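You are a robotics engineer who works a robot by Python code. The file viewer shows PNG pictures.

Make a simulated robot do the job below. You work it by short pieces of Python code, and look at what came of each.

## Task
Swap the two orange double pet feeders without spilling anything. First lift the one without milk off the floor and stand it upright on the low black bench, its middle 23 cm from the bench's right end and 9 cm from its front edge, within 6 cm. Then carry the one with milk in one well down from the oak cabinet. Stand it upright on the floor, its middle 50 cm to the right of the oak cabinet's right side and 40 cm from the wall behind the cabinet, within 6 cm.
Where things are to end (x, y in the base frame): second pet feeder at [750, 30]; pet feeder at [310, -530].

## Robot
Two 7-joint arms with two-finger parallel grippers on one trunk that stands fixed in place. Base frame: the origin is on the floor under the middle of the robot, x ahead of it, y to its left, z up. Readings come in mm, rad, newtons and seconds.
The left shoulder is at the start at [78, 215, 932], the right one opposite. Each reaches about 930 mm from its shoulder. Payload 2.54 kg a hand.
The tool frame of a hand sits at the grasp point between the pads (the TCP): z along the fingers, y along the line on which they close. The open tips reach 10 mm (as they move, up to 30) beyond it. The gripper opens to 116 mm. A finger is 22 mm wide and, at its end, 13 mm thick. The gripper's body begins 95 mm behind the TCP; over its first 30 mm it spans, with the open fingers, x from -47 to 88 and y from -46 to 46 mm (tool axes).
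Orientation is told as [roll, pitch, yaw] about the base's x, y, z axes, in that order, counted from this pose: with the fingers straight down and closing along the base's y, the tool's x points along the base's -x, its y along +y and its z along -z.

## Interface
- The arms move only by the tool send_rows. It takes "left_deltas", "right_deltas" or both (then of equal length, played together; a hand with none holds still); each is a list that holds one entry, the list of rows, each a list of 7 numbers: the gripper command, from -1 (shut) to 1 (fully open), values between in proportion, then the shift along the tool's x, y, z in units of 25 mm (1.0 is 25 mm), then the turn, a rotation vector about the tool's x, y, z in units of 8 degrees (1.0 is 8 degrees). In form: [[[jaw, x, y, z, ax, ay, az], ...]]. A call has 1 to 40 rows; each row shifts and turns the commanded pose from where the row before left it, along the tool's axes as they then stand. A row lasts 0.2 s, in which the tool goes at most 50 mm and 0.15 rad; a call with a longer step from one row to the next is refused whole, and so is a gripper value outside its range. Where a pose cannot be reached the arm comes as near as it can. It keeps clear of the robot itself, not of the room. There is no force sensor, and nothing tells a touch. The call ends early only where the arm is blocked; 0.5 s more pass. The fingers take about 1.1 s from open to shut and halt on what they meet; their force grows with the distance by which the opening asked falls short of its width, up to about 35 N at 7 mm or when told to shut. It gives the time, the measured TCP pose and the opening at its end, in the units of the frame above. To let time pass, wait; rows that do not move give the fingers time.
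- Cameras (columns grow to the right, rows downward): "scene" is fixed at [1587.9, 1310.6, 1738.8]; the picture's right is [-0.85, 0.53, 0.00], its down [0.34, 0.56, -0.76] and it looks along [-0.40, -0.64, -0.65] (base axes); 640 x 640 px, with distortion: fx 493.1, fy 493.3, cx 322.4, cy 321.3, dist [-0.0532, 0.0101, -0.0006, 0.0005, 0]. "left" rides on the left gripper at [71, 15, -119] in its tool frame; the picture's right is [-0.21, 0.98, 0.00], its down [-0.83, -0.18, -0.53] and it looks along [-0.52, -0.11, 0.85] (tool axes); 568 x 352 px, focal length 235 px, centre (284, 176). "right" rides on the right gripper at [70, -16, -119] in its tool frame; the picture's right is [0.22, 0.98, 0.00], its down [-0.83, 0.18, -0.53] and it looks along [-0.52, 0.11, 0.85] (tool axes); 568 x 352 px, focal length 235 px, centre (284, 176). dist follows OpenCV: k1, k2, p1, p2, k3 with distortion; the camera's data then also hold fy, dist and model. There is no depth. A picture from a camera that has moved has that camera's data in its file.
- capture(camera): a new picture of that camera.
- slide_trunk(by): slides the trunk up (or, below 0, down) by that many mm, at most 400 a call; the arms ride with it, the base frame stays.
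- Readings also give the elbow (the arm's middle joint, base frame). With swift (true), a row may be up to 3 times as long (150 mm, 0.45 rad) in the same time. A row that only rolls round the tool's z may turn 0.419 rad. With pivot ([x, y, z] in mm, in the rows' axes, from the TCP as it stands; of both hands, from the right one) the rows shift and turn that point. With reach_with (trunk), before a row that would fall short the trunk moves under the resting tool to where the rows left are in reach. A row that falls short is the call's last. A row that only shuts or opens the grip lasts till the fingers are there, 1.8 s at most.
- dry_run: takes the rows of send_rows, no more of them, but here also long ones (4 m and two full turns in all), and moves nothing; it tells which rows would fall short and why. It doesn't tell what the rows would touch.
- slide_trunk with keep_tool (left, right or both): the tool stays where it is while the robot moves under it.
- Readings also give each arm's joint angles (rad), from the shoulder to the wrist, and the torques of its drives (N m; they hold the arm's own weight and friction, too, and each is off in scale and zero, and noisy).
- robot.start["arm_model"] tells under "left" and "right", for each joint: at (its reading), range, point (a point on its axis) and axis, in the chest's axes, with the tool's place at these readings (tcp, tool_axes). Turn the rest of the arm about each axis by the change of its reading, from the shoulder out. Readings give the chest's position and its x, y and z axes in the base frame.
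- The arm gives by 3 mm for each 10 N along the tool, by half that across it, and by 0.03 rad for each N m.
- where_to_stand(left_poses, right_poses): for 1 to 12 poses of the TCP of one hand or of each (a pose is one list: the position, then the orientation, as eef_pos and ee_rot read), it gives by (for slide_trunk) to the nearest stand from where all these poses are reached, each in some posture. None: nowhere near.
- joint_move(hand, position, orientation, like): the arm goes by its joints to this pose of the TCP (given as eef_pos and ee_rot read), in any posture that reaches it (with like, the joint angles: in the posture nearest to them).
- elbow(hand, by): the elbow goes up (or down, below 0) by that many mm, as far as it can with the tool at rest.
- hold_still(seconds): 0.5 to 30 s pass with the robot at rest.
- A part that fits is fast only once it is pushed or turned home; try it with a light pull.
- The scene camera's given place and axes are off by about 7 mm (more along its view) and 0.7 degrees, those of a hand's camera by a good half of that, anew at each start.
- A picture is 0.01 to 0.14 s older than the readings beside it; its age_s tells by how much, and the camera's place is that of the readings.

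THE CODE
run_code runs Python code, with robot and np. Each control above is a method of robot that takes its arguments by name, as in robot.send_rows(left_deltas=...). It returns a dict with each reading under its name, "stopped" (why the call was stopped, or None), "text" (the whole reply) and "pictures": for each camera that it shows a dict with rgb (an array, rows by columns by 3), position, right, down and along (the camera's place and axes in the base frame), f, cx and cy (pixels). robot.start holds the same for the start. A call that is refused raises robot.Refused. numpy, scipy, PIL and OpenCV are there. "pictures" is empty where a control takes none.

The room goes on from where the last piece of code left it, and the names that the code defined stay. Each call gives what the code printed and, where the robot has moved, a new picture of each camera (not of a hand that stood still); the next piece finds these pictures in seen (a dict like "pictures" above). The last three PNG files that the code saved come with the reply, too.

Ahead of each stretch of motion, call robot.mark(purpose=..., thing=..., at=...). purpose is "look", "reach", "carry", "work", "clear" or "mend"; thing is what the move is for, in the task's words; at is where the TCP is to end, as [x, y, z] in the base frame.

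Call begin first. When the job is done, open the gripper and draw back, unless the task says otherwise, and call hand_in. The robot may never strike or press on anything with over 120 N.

Request:
begin()

```text
The code runs in /workdir/runs/start0.
t: 0.0
left_eef_pos: [481.5, 2.4, 1069.8]
left_ee_rot: [0.0, 0.001, -0.001]
left_finger_gap: 115.9
left_joint angles: [2.246, 0.227, -1.456, 1.22, -0.995, 2.011, -1.977]
left_joint torques: [22.28, 0.57, 8.22, -2.95, 0.14, 0.11, 0.06]
left_elbow: [349.2, 272.9, 1149.8]
right_eef_pos: [421.2, -516.4, 1164.3]
right_ee_rot: [-0.004, 0.0, 0.0]
right_finger_gap: 115.8
right_joint angles: [2.681, 0.129, 1.983, 0.785, 0.41, 2.011, 2.196]
right_joint torques: [11.36, -7.46, -1.77, -6.96, -0.02, -0.01, 0.01]
right_elbow: [237.2, -277.7, 1237.5]
trunk travel left (down, up): [-169.0, 120.0]
chest position: [47.4, -0.5, 931.7]
chest axes: [[1.0, 0.0002, 0.0], [-0.0002, 1.0, 0.0], [0.0, 0.0, 1.0]]
at 0 s; pictures: scene, right, left
```

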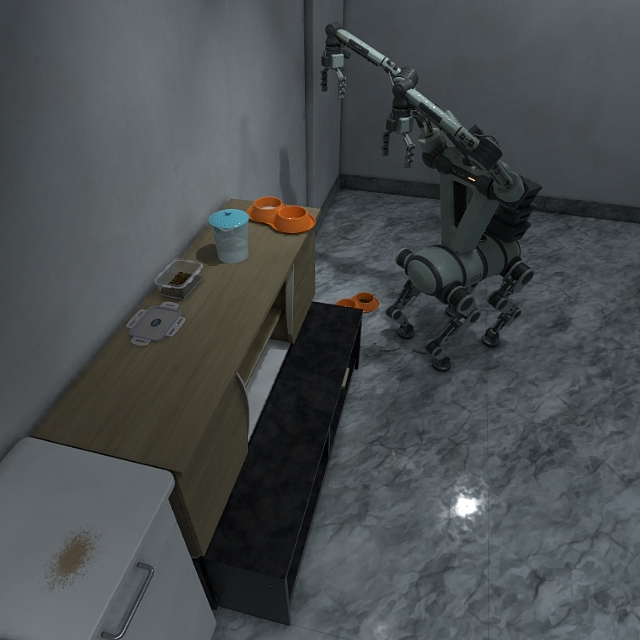

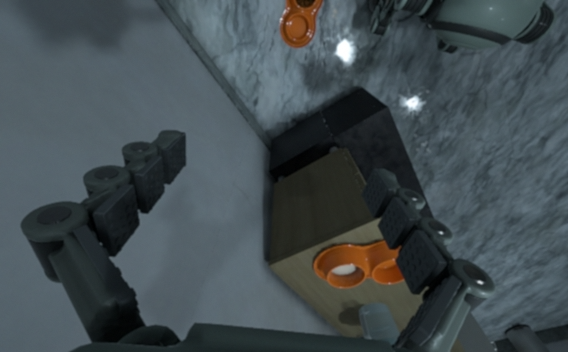

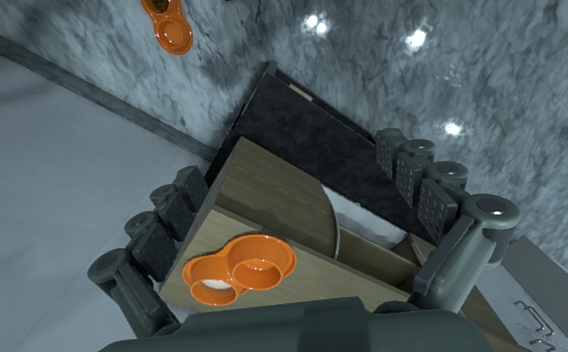

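```python
import pprint
from PIL import Image
s=robot.start
for k,v in s.items():
    if k=='pictures':
        for c,p in v.items():
            print(c,{kk:(vv if kk!='rgb' else vv.shape) for kk,vv in p.items()})
    else:
        print(k); pprint.pprint(v,width=200)
for c,p in s['pictures'].items():
    im=Image.fromarray(p['rgb'])
    im.resize((im.width*2,im.height*2),Image.LANCZOS).save(f'{c}0.png')
```

```text
stopped
None
text
('t: 0.0\n'
 'left_eef_pos: [481.5, 2.4, 1069.8]\n'
 'left_ee_rot: [0.0, 0.001, -0.001]\n'
 'left_finger_gap: 115.9\n'
 'left_joint angles: [2.246, 0.227, -1.456, 1.22, -0.995, 2.011, -1.977]\n'
 'left_joint torques: [22.28, 0.57, 8.22, -2.95, 0.14, 0.11, 0.06]\n'
 'left_elbow: [349.2, 272.9, 1149.8]\n'
 'right_eef_pos: [421.2, -516.4, 1164.3]\n'
 'right_ee_rot: [-0.004, 0.0, 0.0]\n'
 'right_finger_gap: 115.8\n'
 'right_joint angles: [2.681, 0.129, 1.983, 0.785, 0.41, 2.011, 2.196]\n'
 'right_joint torques: [11.36, -7.46, -1.77, -6.96, -0.02, -0.01, 0.01]\n'
 'right_elbow: [237.2, -277.7, 1237.5]\n'
 'trunk travel left (down, up): [-169.0, 120.0]\n'
 'chest position: [47.4, -0.5, 931.7]\n'
 'chest axes: [[1.0, 0.0002, 0.0], [-0.0002, 1.0, 0.0], [0.0, 0.0, 1.0]]')
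t
0.0
left_eef_pos
[481.5, 2.4, 1069.8]
left_ee_rot
[0.0, 0.001, -0.001]
left_finger_gap
115.9
left_joint angles
[2.246, 0.227, -1.456, 1.22, -0.995, 2.011, -1.977]
left_joint torques
[22.28, 0.57, 8.22, -2.95, 0.14, 0.11, 0.06]
left_elbow
[349.2, 272.9, 1149.8]
right_eef_pos
[421.2, -516.4, 1164.3]
right_ee_rot
[-0.004, 0.0, 0.0]
right_finger_gap
115.8
right_joint angles
[2.681, 0.129, 1.983, 0.785, 0.41, 2.011, 2.196]
right_joint torques
[11.36, -7.46, -1.77, -6.96, -0.02, -0.01, 0.01]
right_elbow
[237.2, -277.7, 1237.5]
trunk travel left (down, up)
[-169.0, 120.0]
chest position
[47.4, -0.5, 931.7]
chest axes
[[1.0, 0.0002, 0.0], [-0.0002, 1.0, 0.0], [0.0, 0.0, 1.0]]
scene {'position': array([1587.9, 1310.6, 1738.8]), 'right': array([-0.8507,  0.5257,  0.    ]), 'down': array([ 0.3431,  0.5552, -0.7576]), 'along': array([-0.3983, -0.6445, -0.6527]), 'f': 493.1, 'cx': 322.4, 'cy': 321.3, 'fy': 493.3, 'dist': array([-0.0532,  0.0101, -0.0006,  0.0005,  0.    ]), 'model': 'radial', 'age_s': 0.103, 'rgb': (640, 640, 3)}
right {'position': array([ 349.9, -532. , 1284.3]), 'right': array([-0.2148,  0.9766, -0.0014]), 'down': array([0.8257, 0.1824, 0.5338]), 'along': array([ 0.5216,  0.1135, -0.8456]), 'f': 235.2, 'cx': 284.0, 'cy': 176.0, 'age_s': 0.047, 'rgb': (352, 568, 3)}
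left {'position': array([ 411.1,   18.4, 1187.7]), 'right': array([ 2.157e-01,  9.764e-01, -1.000e-04]), 'down': array([ 0.8253, -0.1823,  0.5345]), 'along': array([ 0.5219, -0.1153, -0.8452]), 'f': 235.2, 'cx': 284.0, 'cy': 176.0, 'age_s': 0.024, 'rgb': (352, 568, 3)}
arm_model
{'left': {'at': [2.24659, 0.22707, -1.45578, 1.21911, -0.99466, 2.00992, -1.97746],
          'axis': [[0.0, -1.0, 0.0], [-0.6256, 0.0, 0.7802], [-0.7602, -0.225, -0.6095], [0.6416, -0.1119, -0.7589], [-0.3582, 0.8311, -0.4253], [0.9183, 0.3958, 0.0001], [-0.0001, 0.0001, 1.0]],
          'point': [[30.0, 150.6, 0.0], [30.0, 215.0, 0.0], [109.8, 238.6, 64.0], [298.1, 274.4, 217.9], [350.6, 194.9, 274.1], [433.5, 2.7, 372.4], [433.5, 2.7, 317.4]],
          'range': [[-1.15192, 2.96706], [-0.40143, 2.56563], [-2.56563, 2.56563], [0.03491, 2.51327], [-2.86234, 2.86234], [-2.00713, 2.00713], [-3.00197, 3.00197]],
          'slides': [False, False, False, False, False, False, False],
          'tcp': [433.5, 2.7, 137.4],
          'tool_axes': [[-1.0, -0.0003, -0.0001], [-0.0003, 1.0, -0.0001], [0.0001, -0.0001, -1.0]]},
 'right': {'at': [2.68048, 0.12898, 1.98357, 0.7854, 0.41085, 2.00992, 2.19528],
           'axis': [[0.0, -1.0, 0.0], [0.8955, 0.0, -0.445], [0.4413, -0.1285, 0.8881], [0.8433, 0.3978, -0.3614], [0.529, -0.7333, 0.4272], [0.8111, 0.5849, -0.0004], [0.001, -0.002, -1.0]],
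           'point': [[30.0, -150.6, 0.0], [30.0, -215.0, 0.0], [76.3, -228.5, 93.2], [190.6, -278.2, 305.2], [250.0, -346.9, 368.2], [372.3, -516.4, 467.0], [372.4, -516.6, 412.0]],
           'range': [[-1.15192, 2.96706], [-0.40143, 2.56563], [-2.56563, 2.56563], [0.03491, 2.51327], [-2.86234, 2.86234], [-2.00713, 2.00713], [-3.00197, 3.00197]],
           'slides': [False, False, False, False, False, False, False],
           'tcp': [372.6, -516.9, 232.0],
           'tool_axes': [[-1.0, -0.0003, -0.001], [-0.0003, 1.0, -0.002], [0.001, -0.002, -1.0]]}}
at 0 s; pictures: scene0.png, right0.png, left0.png
```

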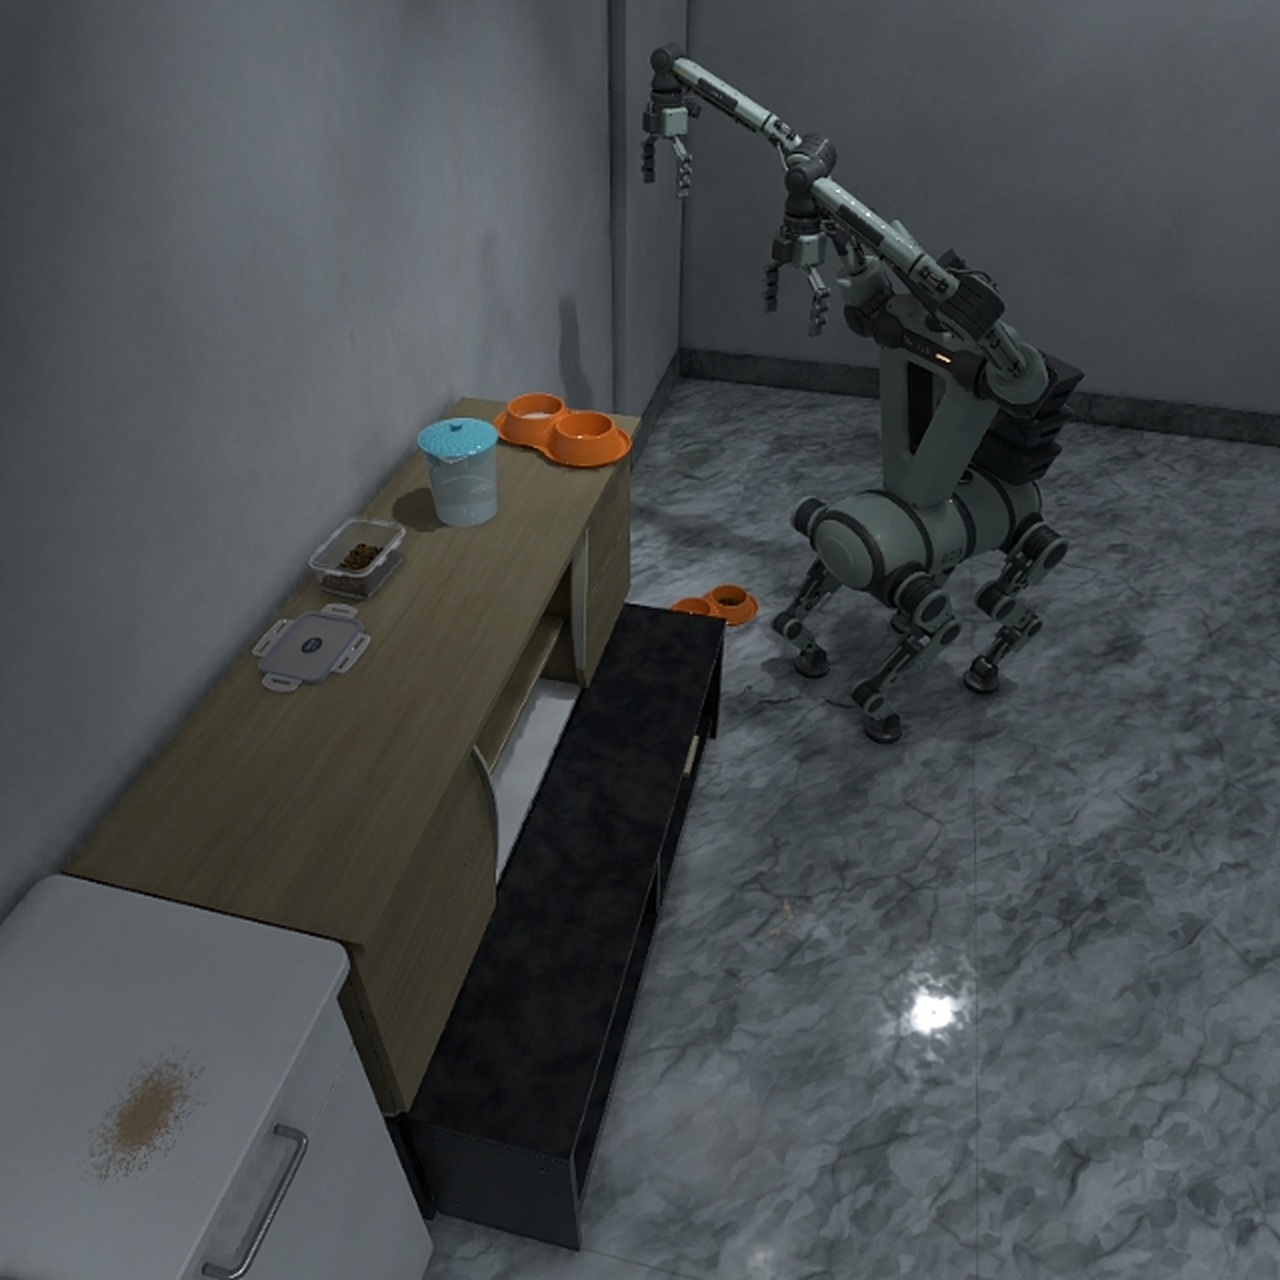

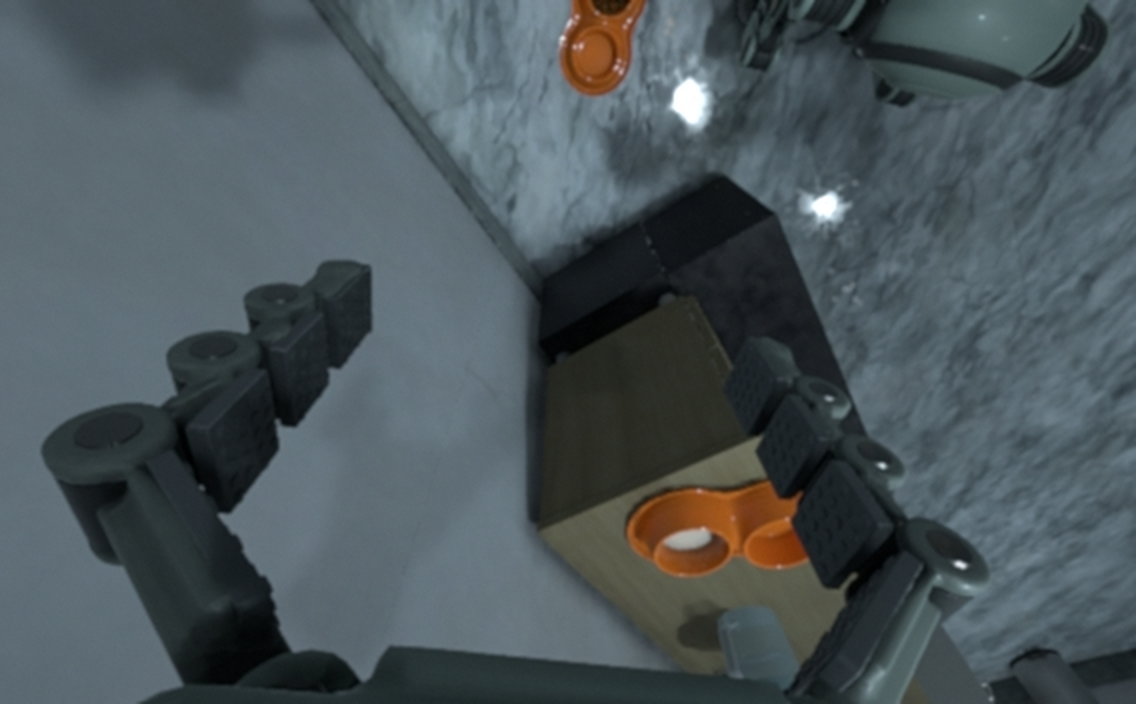

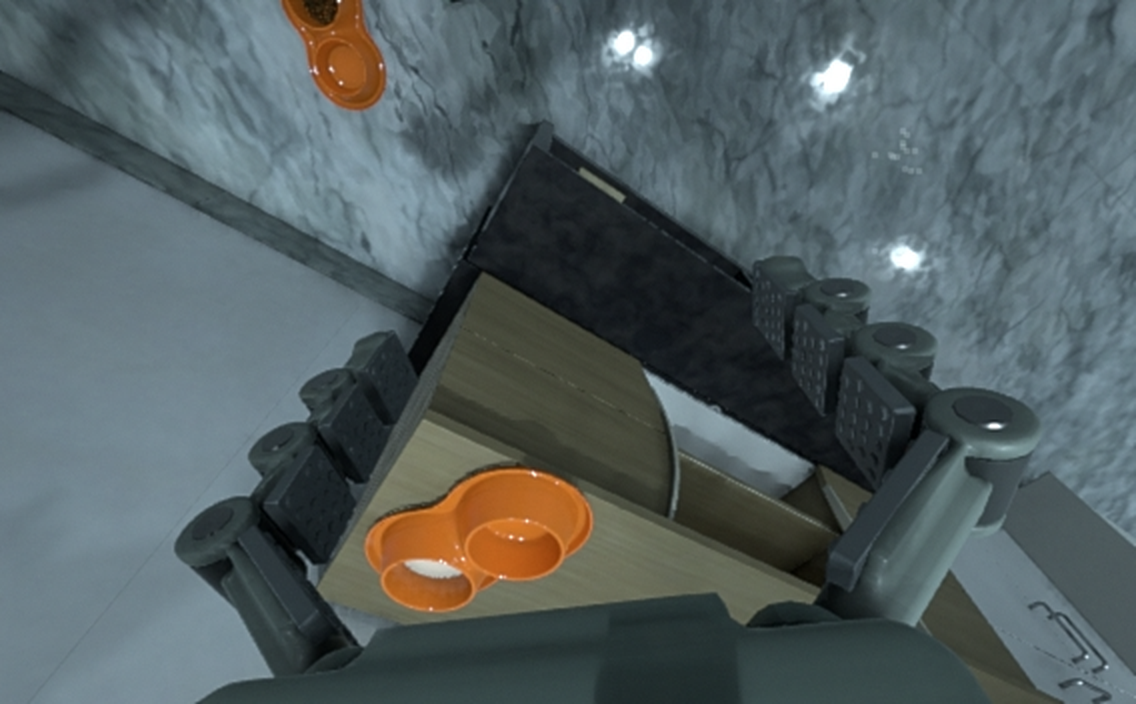

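```python
import cv2
from scipy.spatial.transform import Rotation as Rot
from scipy.optimize import least_squares
np.set_printoptions(precision=3,suppress=True,linewidth=180)
P0=s['pictures']
def camR(p): return np.array([p['right'],p['down'],p['along']])
def Kof(p): return np.array([[p['f'],0,p['cx']],[0,p.get('fy',p['f']),p['cy']],[0,0,1.]])
def ray(p,uv):
    d=p.get('dist',np.zeros(5))
    n=cv2.undistortPoints(np.array([[uv]],float),Kof(p),np.array(d,float))[0,0]
    v=camR(p).T@np.array([n[0],n[1],1.]); return np.array(p['position'],float),v/np.linalg.norm(v)
def onz(p,uv,z):
    o,v=ray(p,uv); return o+v*(z-o[2])/v[2]
def proj(p,X):
    X=np.atleast_2d(np.array(X,float)); c=(X-np.array(p['position']))@camR(p).T
    x=c[:,0]/c[:,2]; y=c[:,1]/c[:,2]
    if 'dist' in p:
        k1,k2,p1,p2,k3=p['dist']; r2=x*x+y*y; rad=1+k1*r2+k2*r2*r2+k3*r2**3
        x,y=x*rad+2*p1*x*y+p2*(r2+2*x*x), y*rad+p1*(r2+2*y*y)+2*p2*x*y
    return np.stack([x*p['f']+p['cx'],y*p.get('fy',p['f'])+p['cy']],1)
def tri(obs):
    A=np.zeros((3,3));b=np.zeros(3)
    for p,uv in obs:
        o,v=ray(p,uv);M=np.eye(3)-np.outer(v,v);A+=M;b+=M@o
    X=np.linalg.solve(A,b)
    return X,[np.round(proj(p,X)[0]-np.array(uv),1) for p,uv in obs]
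from PIL import ImageDraw
def crop(p,box,sc,name,grid=10,gam=1.0,over=None):
    rgb=p['rgb']
    if gam!=1: rgb=(255*(rgb/255.)**gam).astype(np.uint8)
    im=Image.fromarray(rgb).crop(box); im=im.resize((im.width*sc,im.height*sc),Image.BICUBIC)
    d=ImageDraw.Draw(im)
    if grid:
        for u in range((box[0]//grid+1)*grid,box[2],grid):
            x=(u-box[0]+.5)*sc; d.line([x,0,x,8],fill='yellow'); d.text((x+2,8),str(u),fill='yellow')
        for v in range((box[1]//grid+1)*grid,box[3],grid):
            y=(v-box[1]+.5)*sc; d.line([0,y,8,y],fill='yellow'); d.text((10,y-4),str(v),fill='yellow')
    if over:
        for pts,col in over:
            q=(proj(p,pts)-np.array(box[:2])+.5)*sc
            if len(q)==1: d.ellipse([q[0,0]-3,q[0,1]-3,q[0,0]+3,q[0,1]+3],outline=col)
            else: d.line([tuple(a) for a in q],fill=col,width=1)
    if name: im.save(name)
    return im
crop(P0['scene'],(200,180,330,270),9,'a.png')
crop(P0['left'],(160,200,320,320),7,'b.png')
crop(P0['right'],(260,210,420,330),7,'c.png')
```

```text
at 0 s; pictures: a.png, b.png, c.png
```

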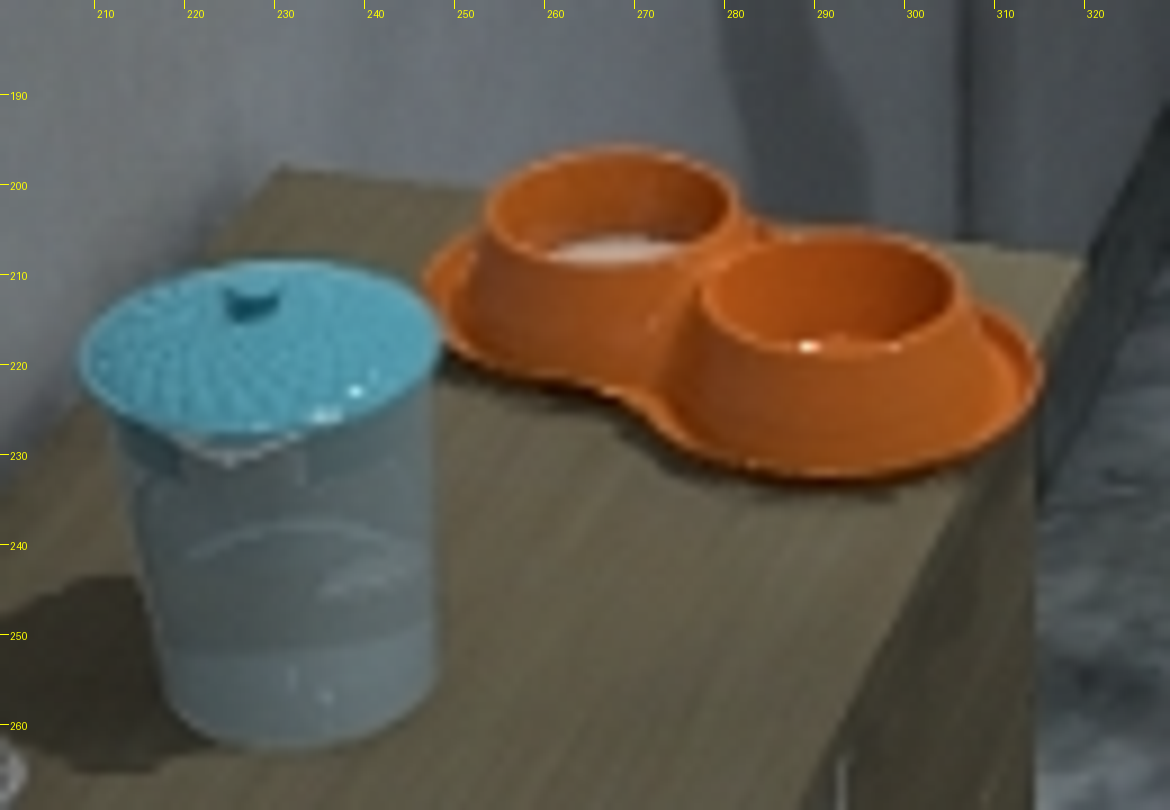

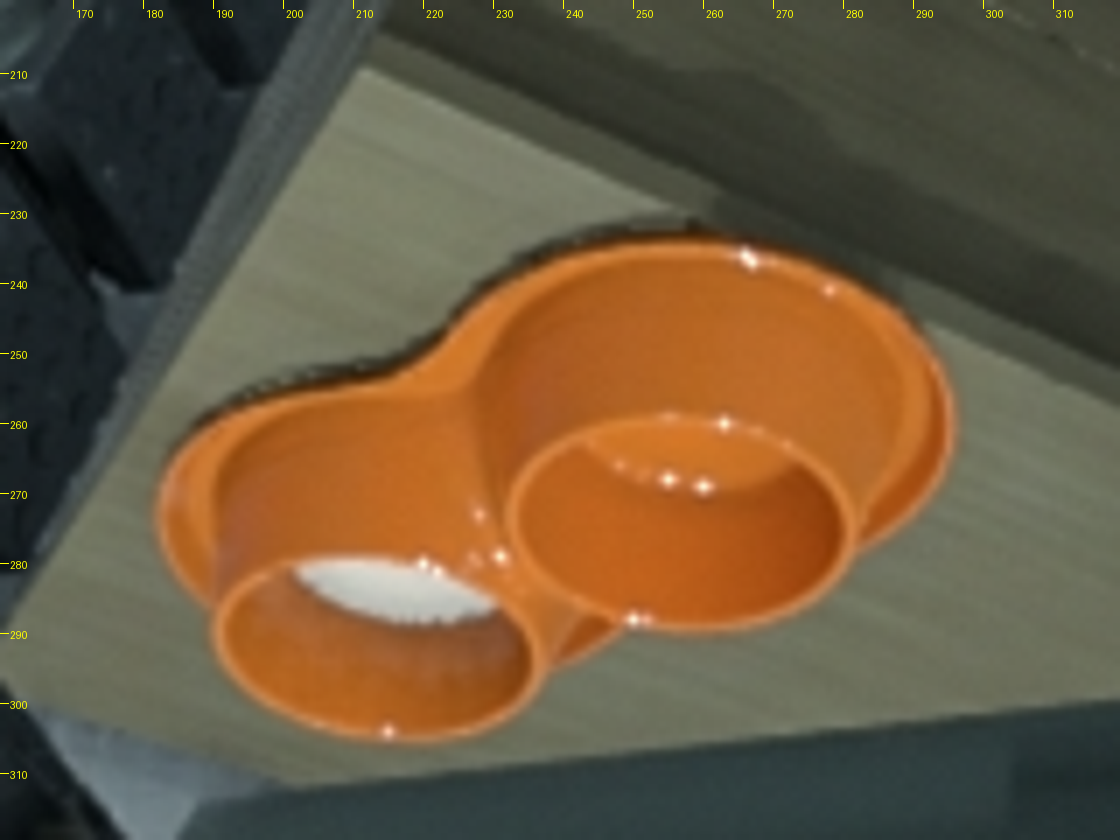

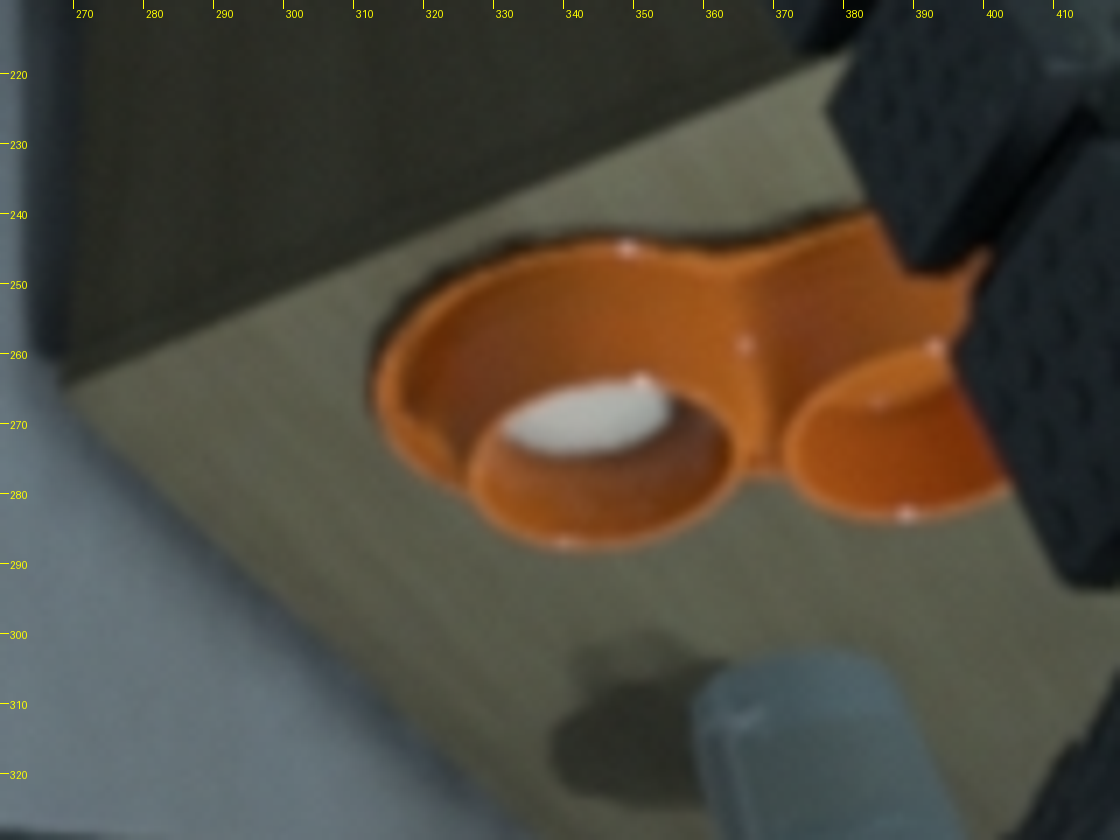

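```python
crop(P0['scene'],(300,270,420,380),9,'a.png',gam=0.7)
crop(P0['left'],(120,0,220,70),11,'b.png')
crop(P0['right'],(255,0,355,70),11,'c.png')
```

```text
at 0 s; pictures: a.png, b.png, c.png
```

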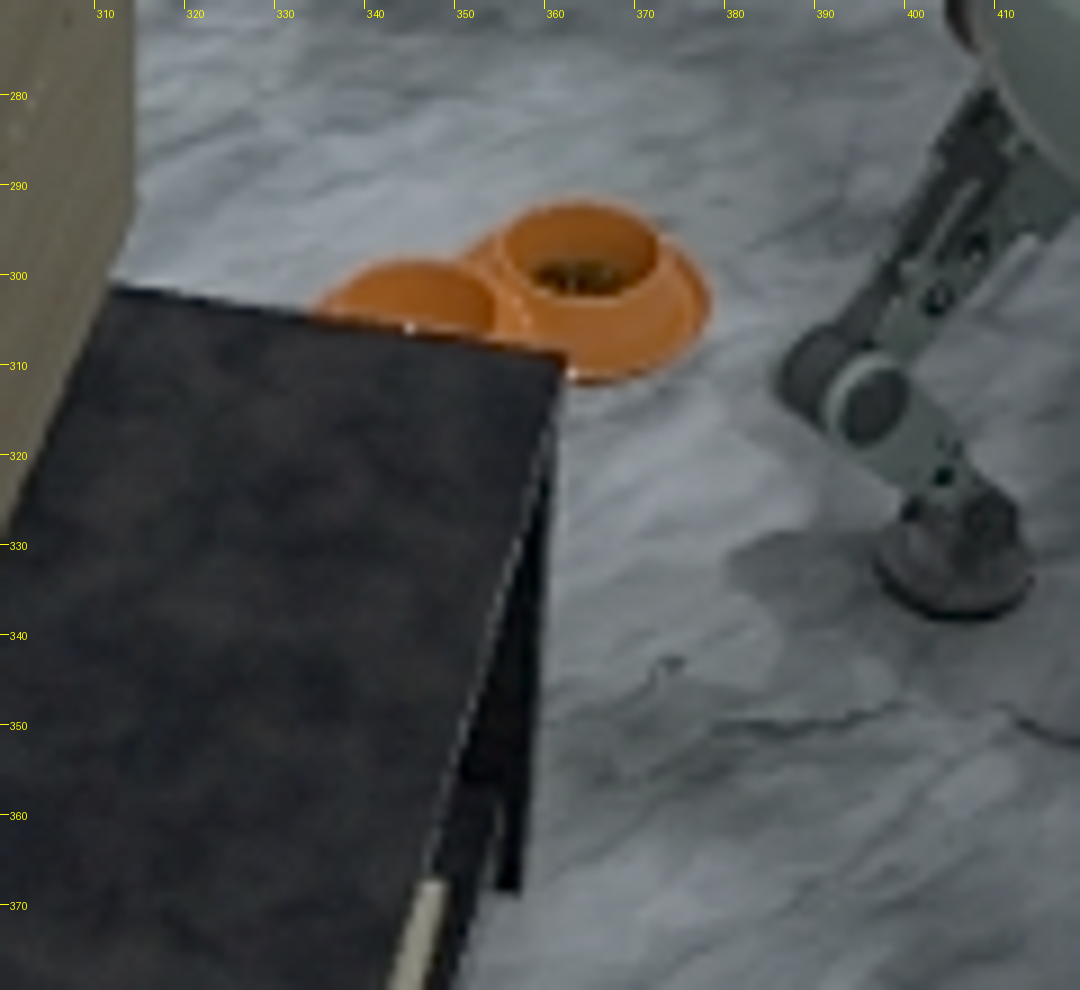

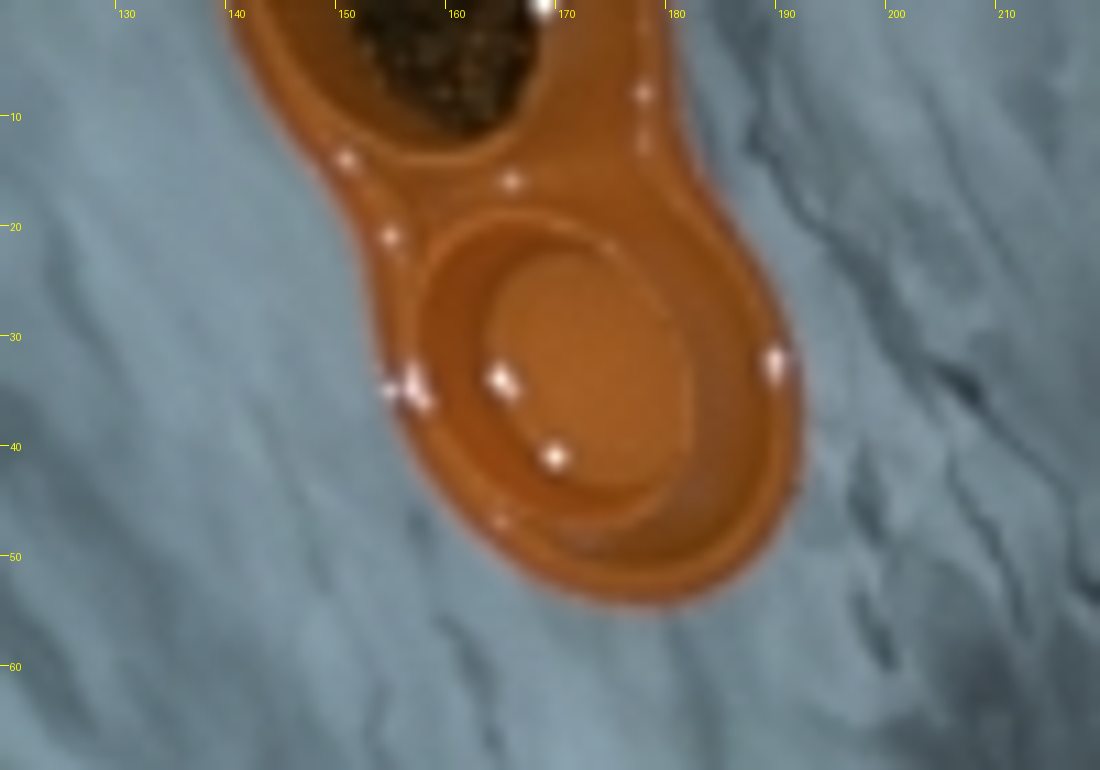

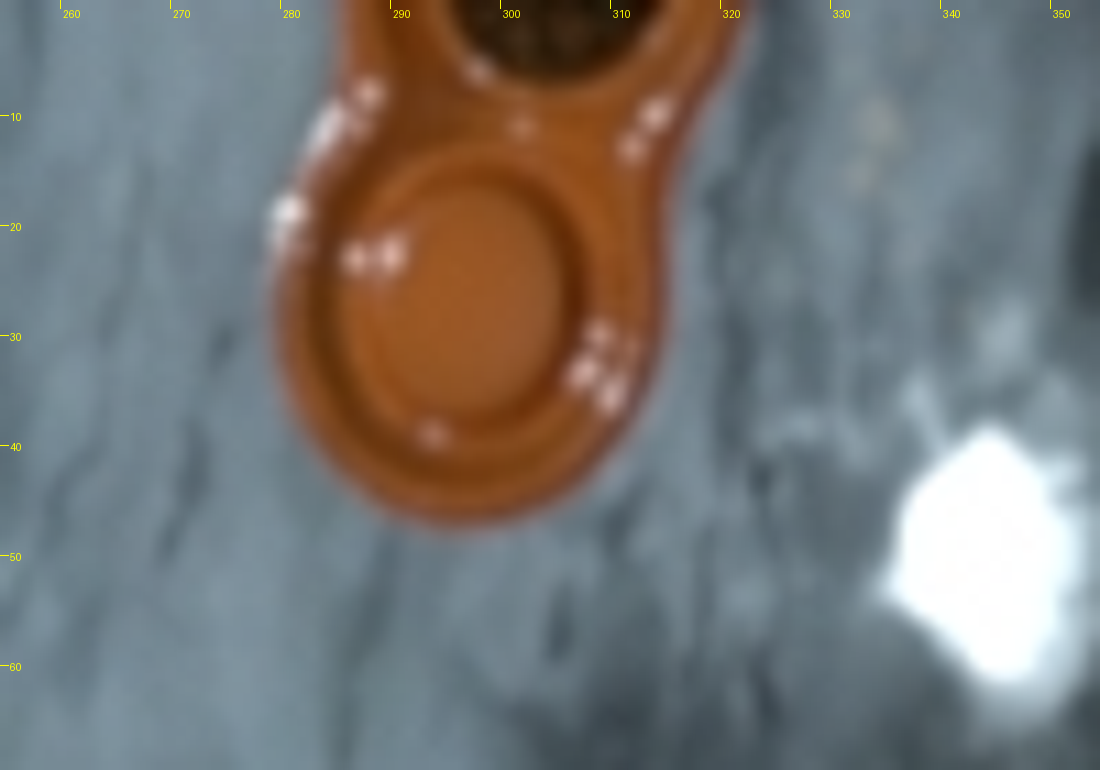

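```python
crop(P0['scene'],(150,290,400,640),4,'a.png',gam=0.5,grid=20)
crop(P0['left'],(140,40,440,320),4,'b.png',gam=0.55,grid=20)
crop(P0['right'],(200,60,460,300),4,'c.png',gam=0.55,grid=20)
```

```text
at 0 s; pictures: a.png, b.png, c.png
```

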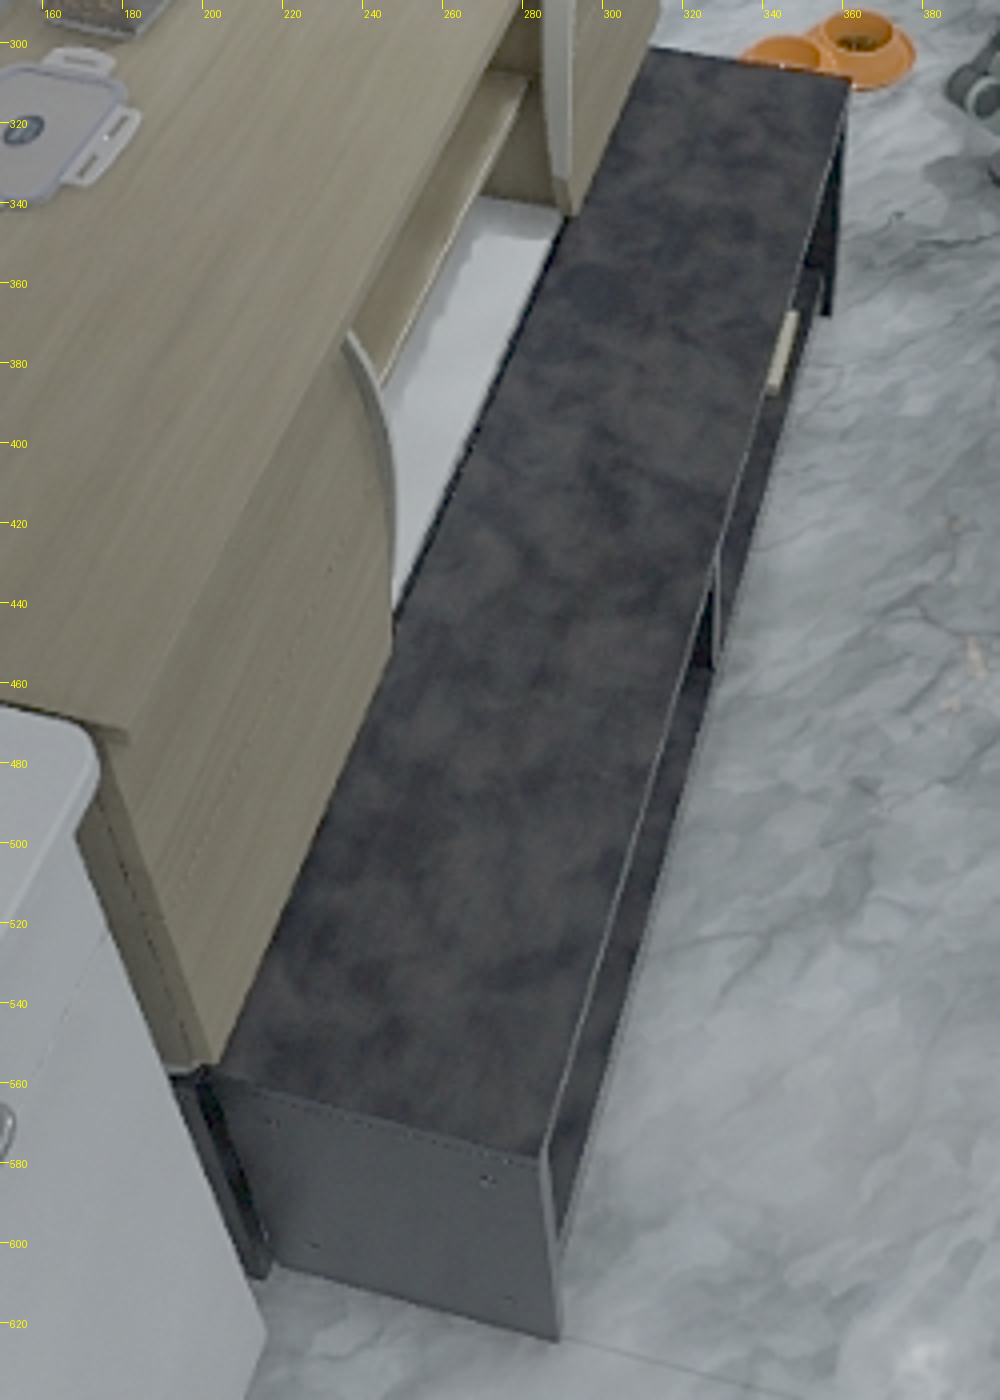

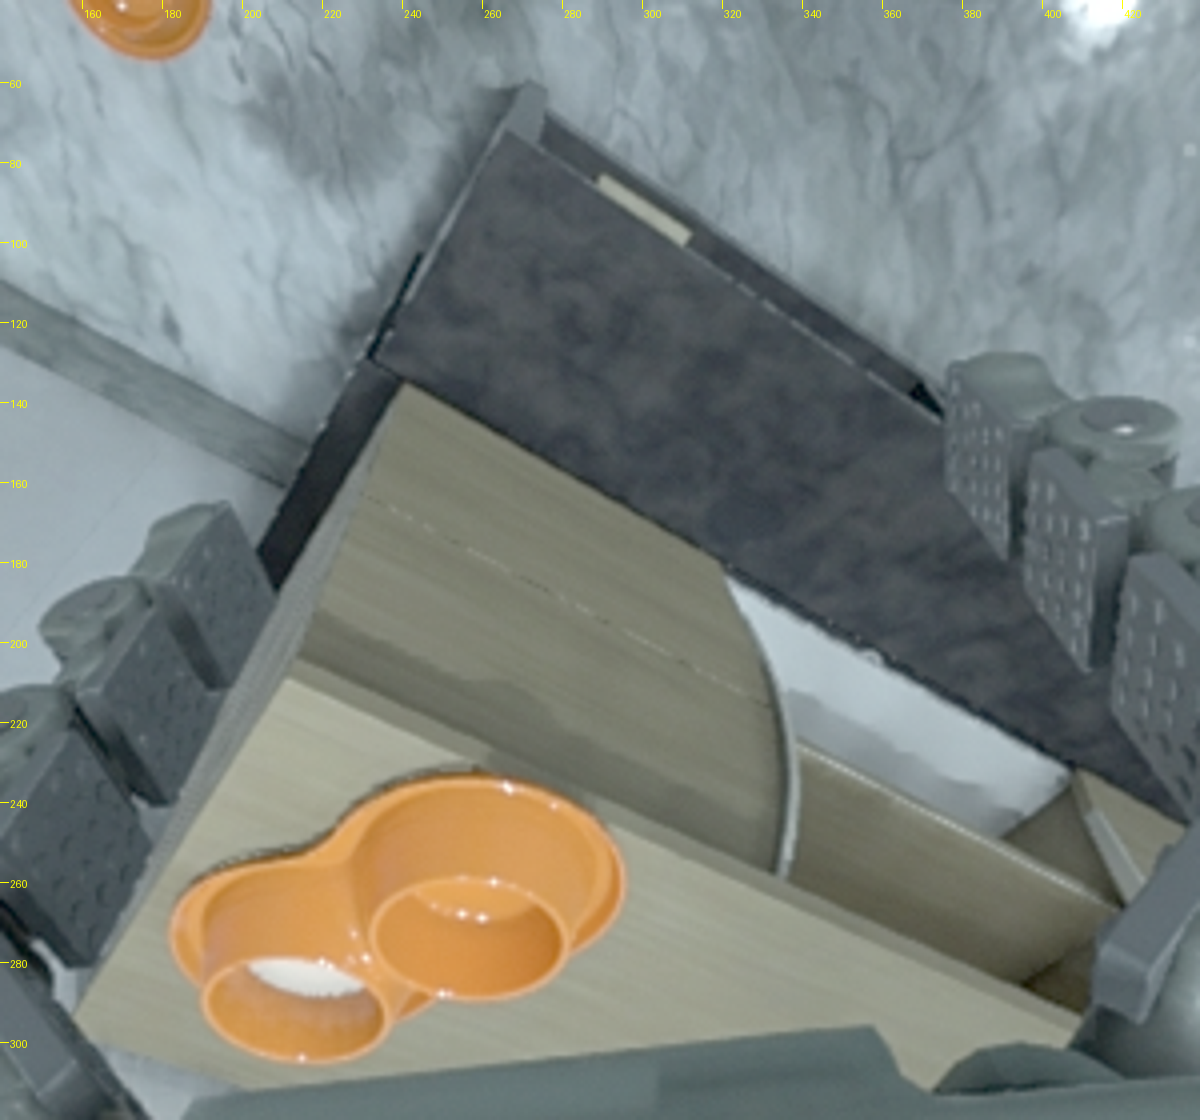

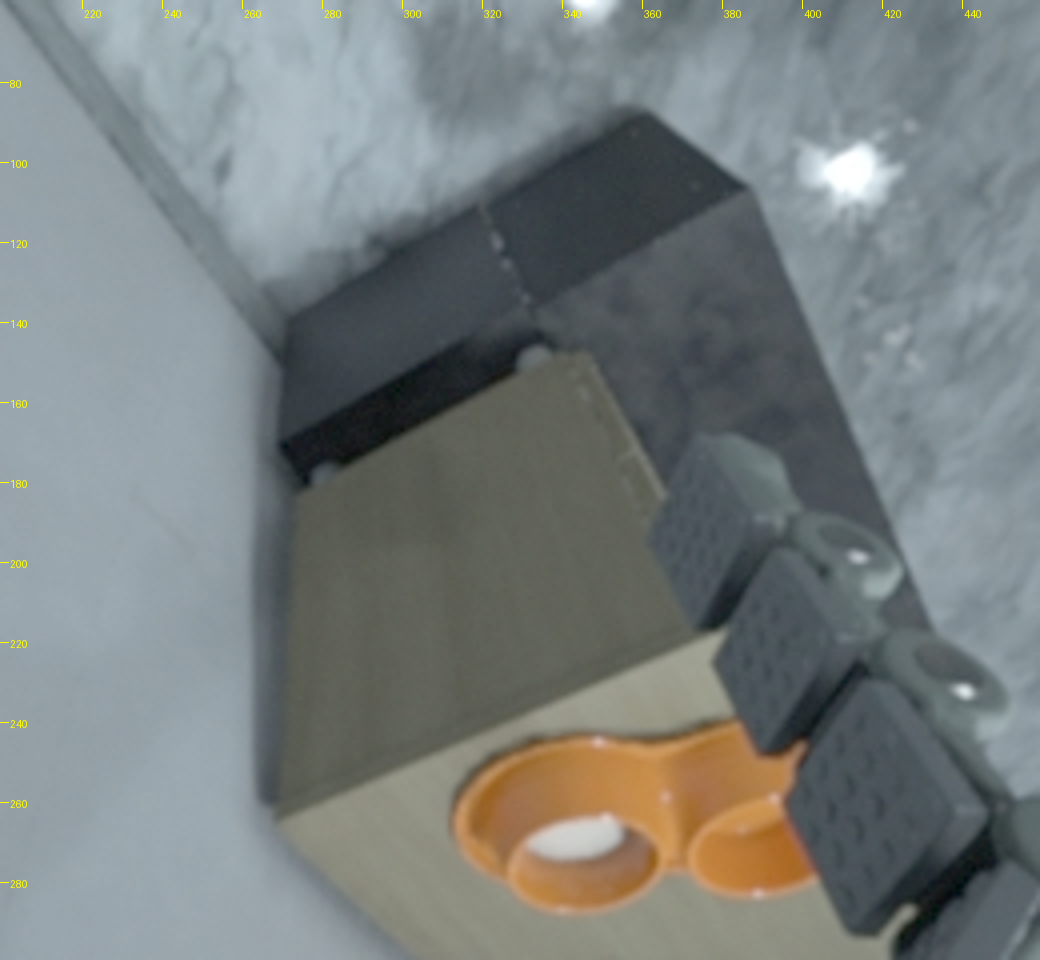

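```python
S,L,R=P0['scene'],P0['left'],P0['right']
pts={
'bench FR top':[(S,(362.3,308.8)),(L,(265.5,72)),(R,(386.5,106))],
'bench FR bot':[(S,(357,368.5)),(L,(271,60)),(R,(360,86))],
'bench BR top':[(L,(233,129)),(R,(332,136))],
'cab FR':[(S,(320,208.5)),(L,(211.5,209))],
'cab BR':[(S,(230.5,198)),(L,(158,293)),(R,(268.5,264.5))],
'milk well':[(S,(267.5,202.3)),(L,(213.5,292)),(R,(345.7,275.8))],
'empty well':[(S,(291.8,212)),(L,(256.8,274.2)),(R,(391,271.3))],
'floor empty':[(S,(344.7,304)),(L,(169.7,33)),(R,(296.7,26))],
}
for k,o in pts.items(): print(k,*tri(o))
print(onz(S,(363.9,297.2),60))
for uv in [(285,579),(202,556)]: print(onz(S,uv,290))
print(onz(S,(288.5,624),0))
```

```text
bench FR top [523.52  -68.919 321.929] [array([-0.2, -0.2]), array([ 0.6, -0. ]), array([-0.2, -0.3])]
bench FR bot [527.098 -70.666 -68.368] [array([ 0.3, -0.1]), array([ 0.2, -0.2]), array([-0.4,  0.3])]
bench BR top [ 692.838 -244.308  327.785] [array([0.1, 0.4]), array([ 0.1, -0.3])]
cab FR [ 678.797 -186.501  819.278] [array([-1.1, -1.2]), array([ 2. , -2.6])]
cab BR [ 941.506 -448.604  820.721] [array([-0.5, -0.7]), array([0.6, 2.9]), array([ 0.6, -3.6])]
milk well [ 874.98  -242.674  876.841] [array([-0.9, -1.8]), array([2.4, 0.2]), array([-0.2, -2.7])]
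empty well [ 833.465 -128.459  875.784] [array([-0.9, -1.7]), array([ 2.7, -0.3]), array([-0.7, -2.2])]
floor empty [ 329.408 -477.145  -13.747] [array([0.8, 0.3]), array([-0.2,  1.6]), array([ 0.2, -0.6])]
[ 260.836 -400.089   60.   ]
[1381.025  774.24   290.   ]
[1557.681  590.44   290.   ]
[1397.54   796.111    0.   ]
at 0 s; pictures: none, as the robot has not moved
```

```python
for z in [0,-35,-70]:
    print(z,[onz(S,uv,z) for uv in [(405.5,333.5),(441,365),(490.5,340)]])
lp=np.array(s['left_eef_pos']);rp=np.array(s['right_eef_pos'])
ov=[([lp+[0,58,-10]],'red'),([lp+[0,-58,-10]],'red'),([rp+[0,58,-10]],'red'),([rp+[0,-58,-10]],'red'),([lp+[0,0,235]],'red'),([rp+[0,0,235]],'red'),([s['left_elbow']],'red'),([s['right_elbow']],'red')]
crop(S,(300,10,520,200),5,'a.png',gam=0.6,over=ov)
crop(S,(370,200,560,390),6,'b.png',gam=0.6,over=[([[0,0,0]],'red'),([[0,0,0],[0,0,900]],'red')])
crop(R,(350,0,568,90),5,'c.png',gam=0.6)
```

```text
0 [array([206.78 , -92.996,   0.   ]), array([204.099, 179.806,   0.   ]), array([-138.716,  180.44 ,   -0.   ])]
-35 [array([ 178.979, -121.249,  -35.   ]), array([176.244, 157.044, -35.   ]), array([-173.471,  157.692,  -35.   ])]
-70 [array([ 151.179, -149.502,  -70.   ]), array([148.39 , 134.282, -70.   ]), array([-208.225,  134.943,  -70.   ])]
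at 0 s; pictures: a.png, b.png, c.png
```

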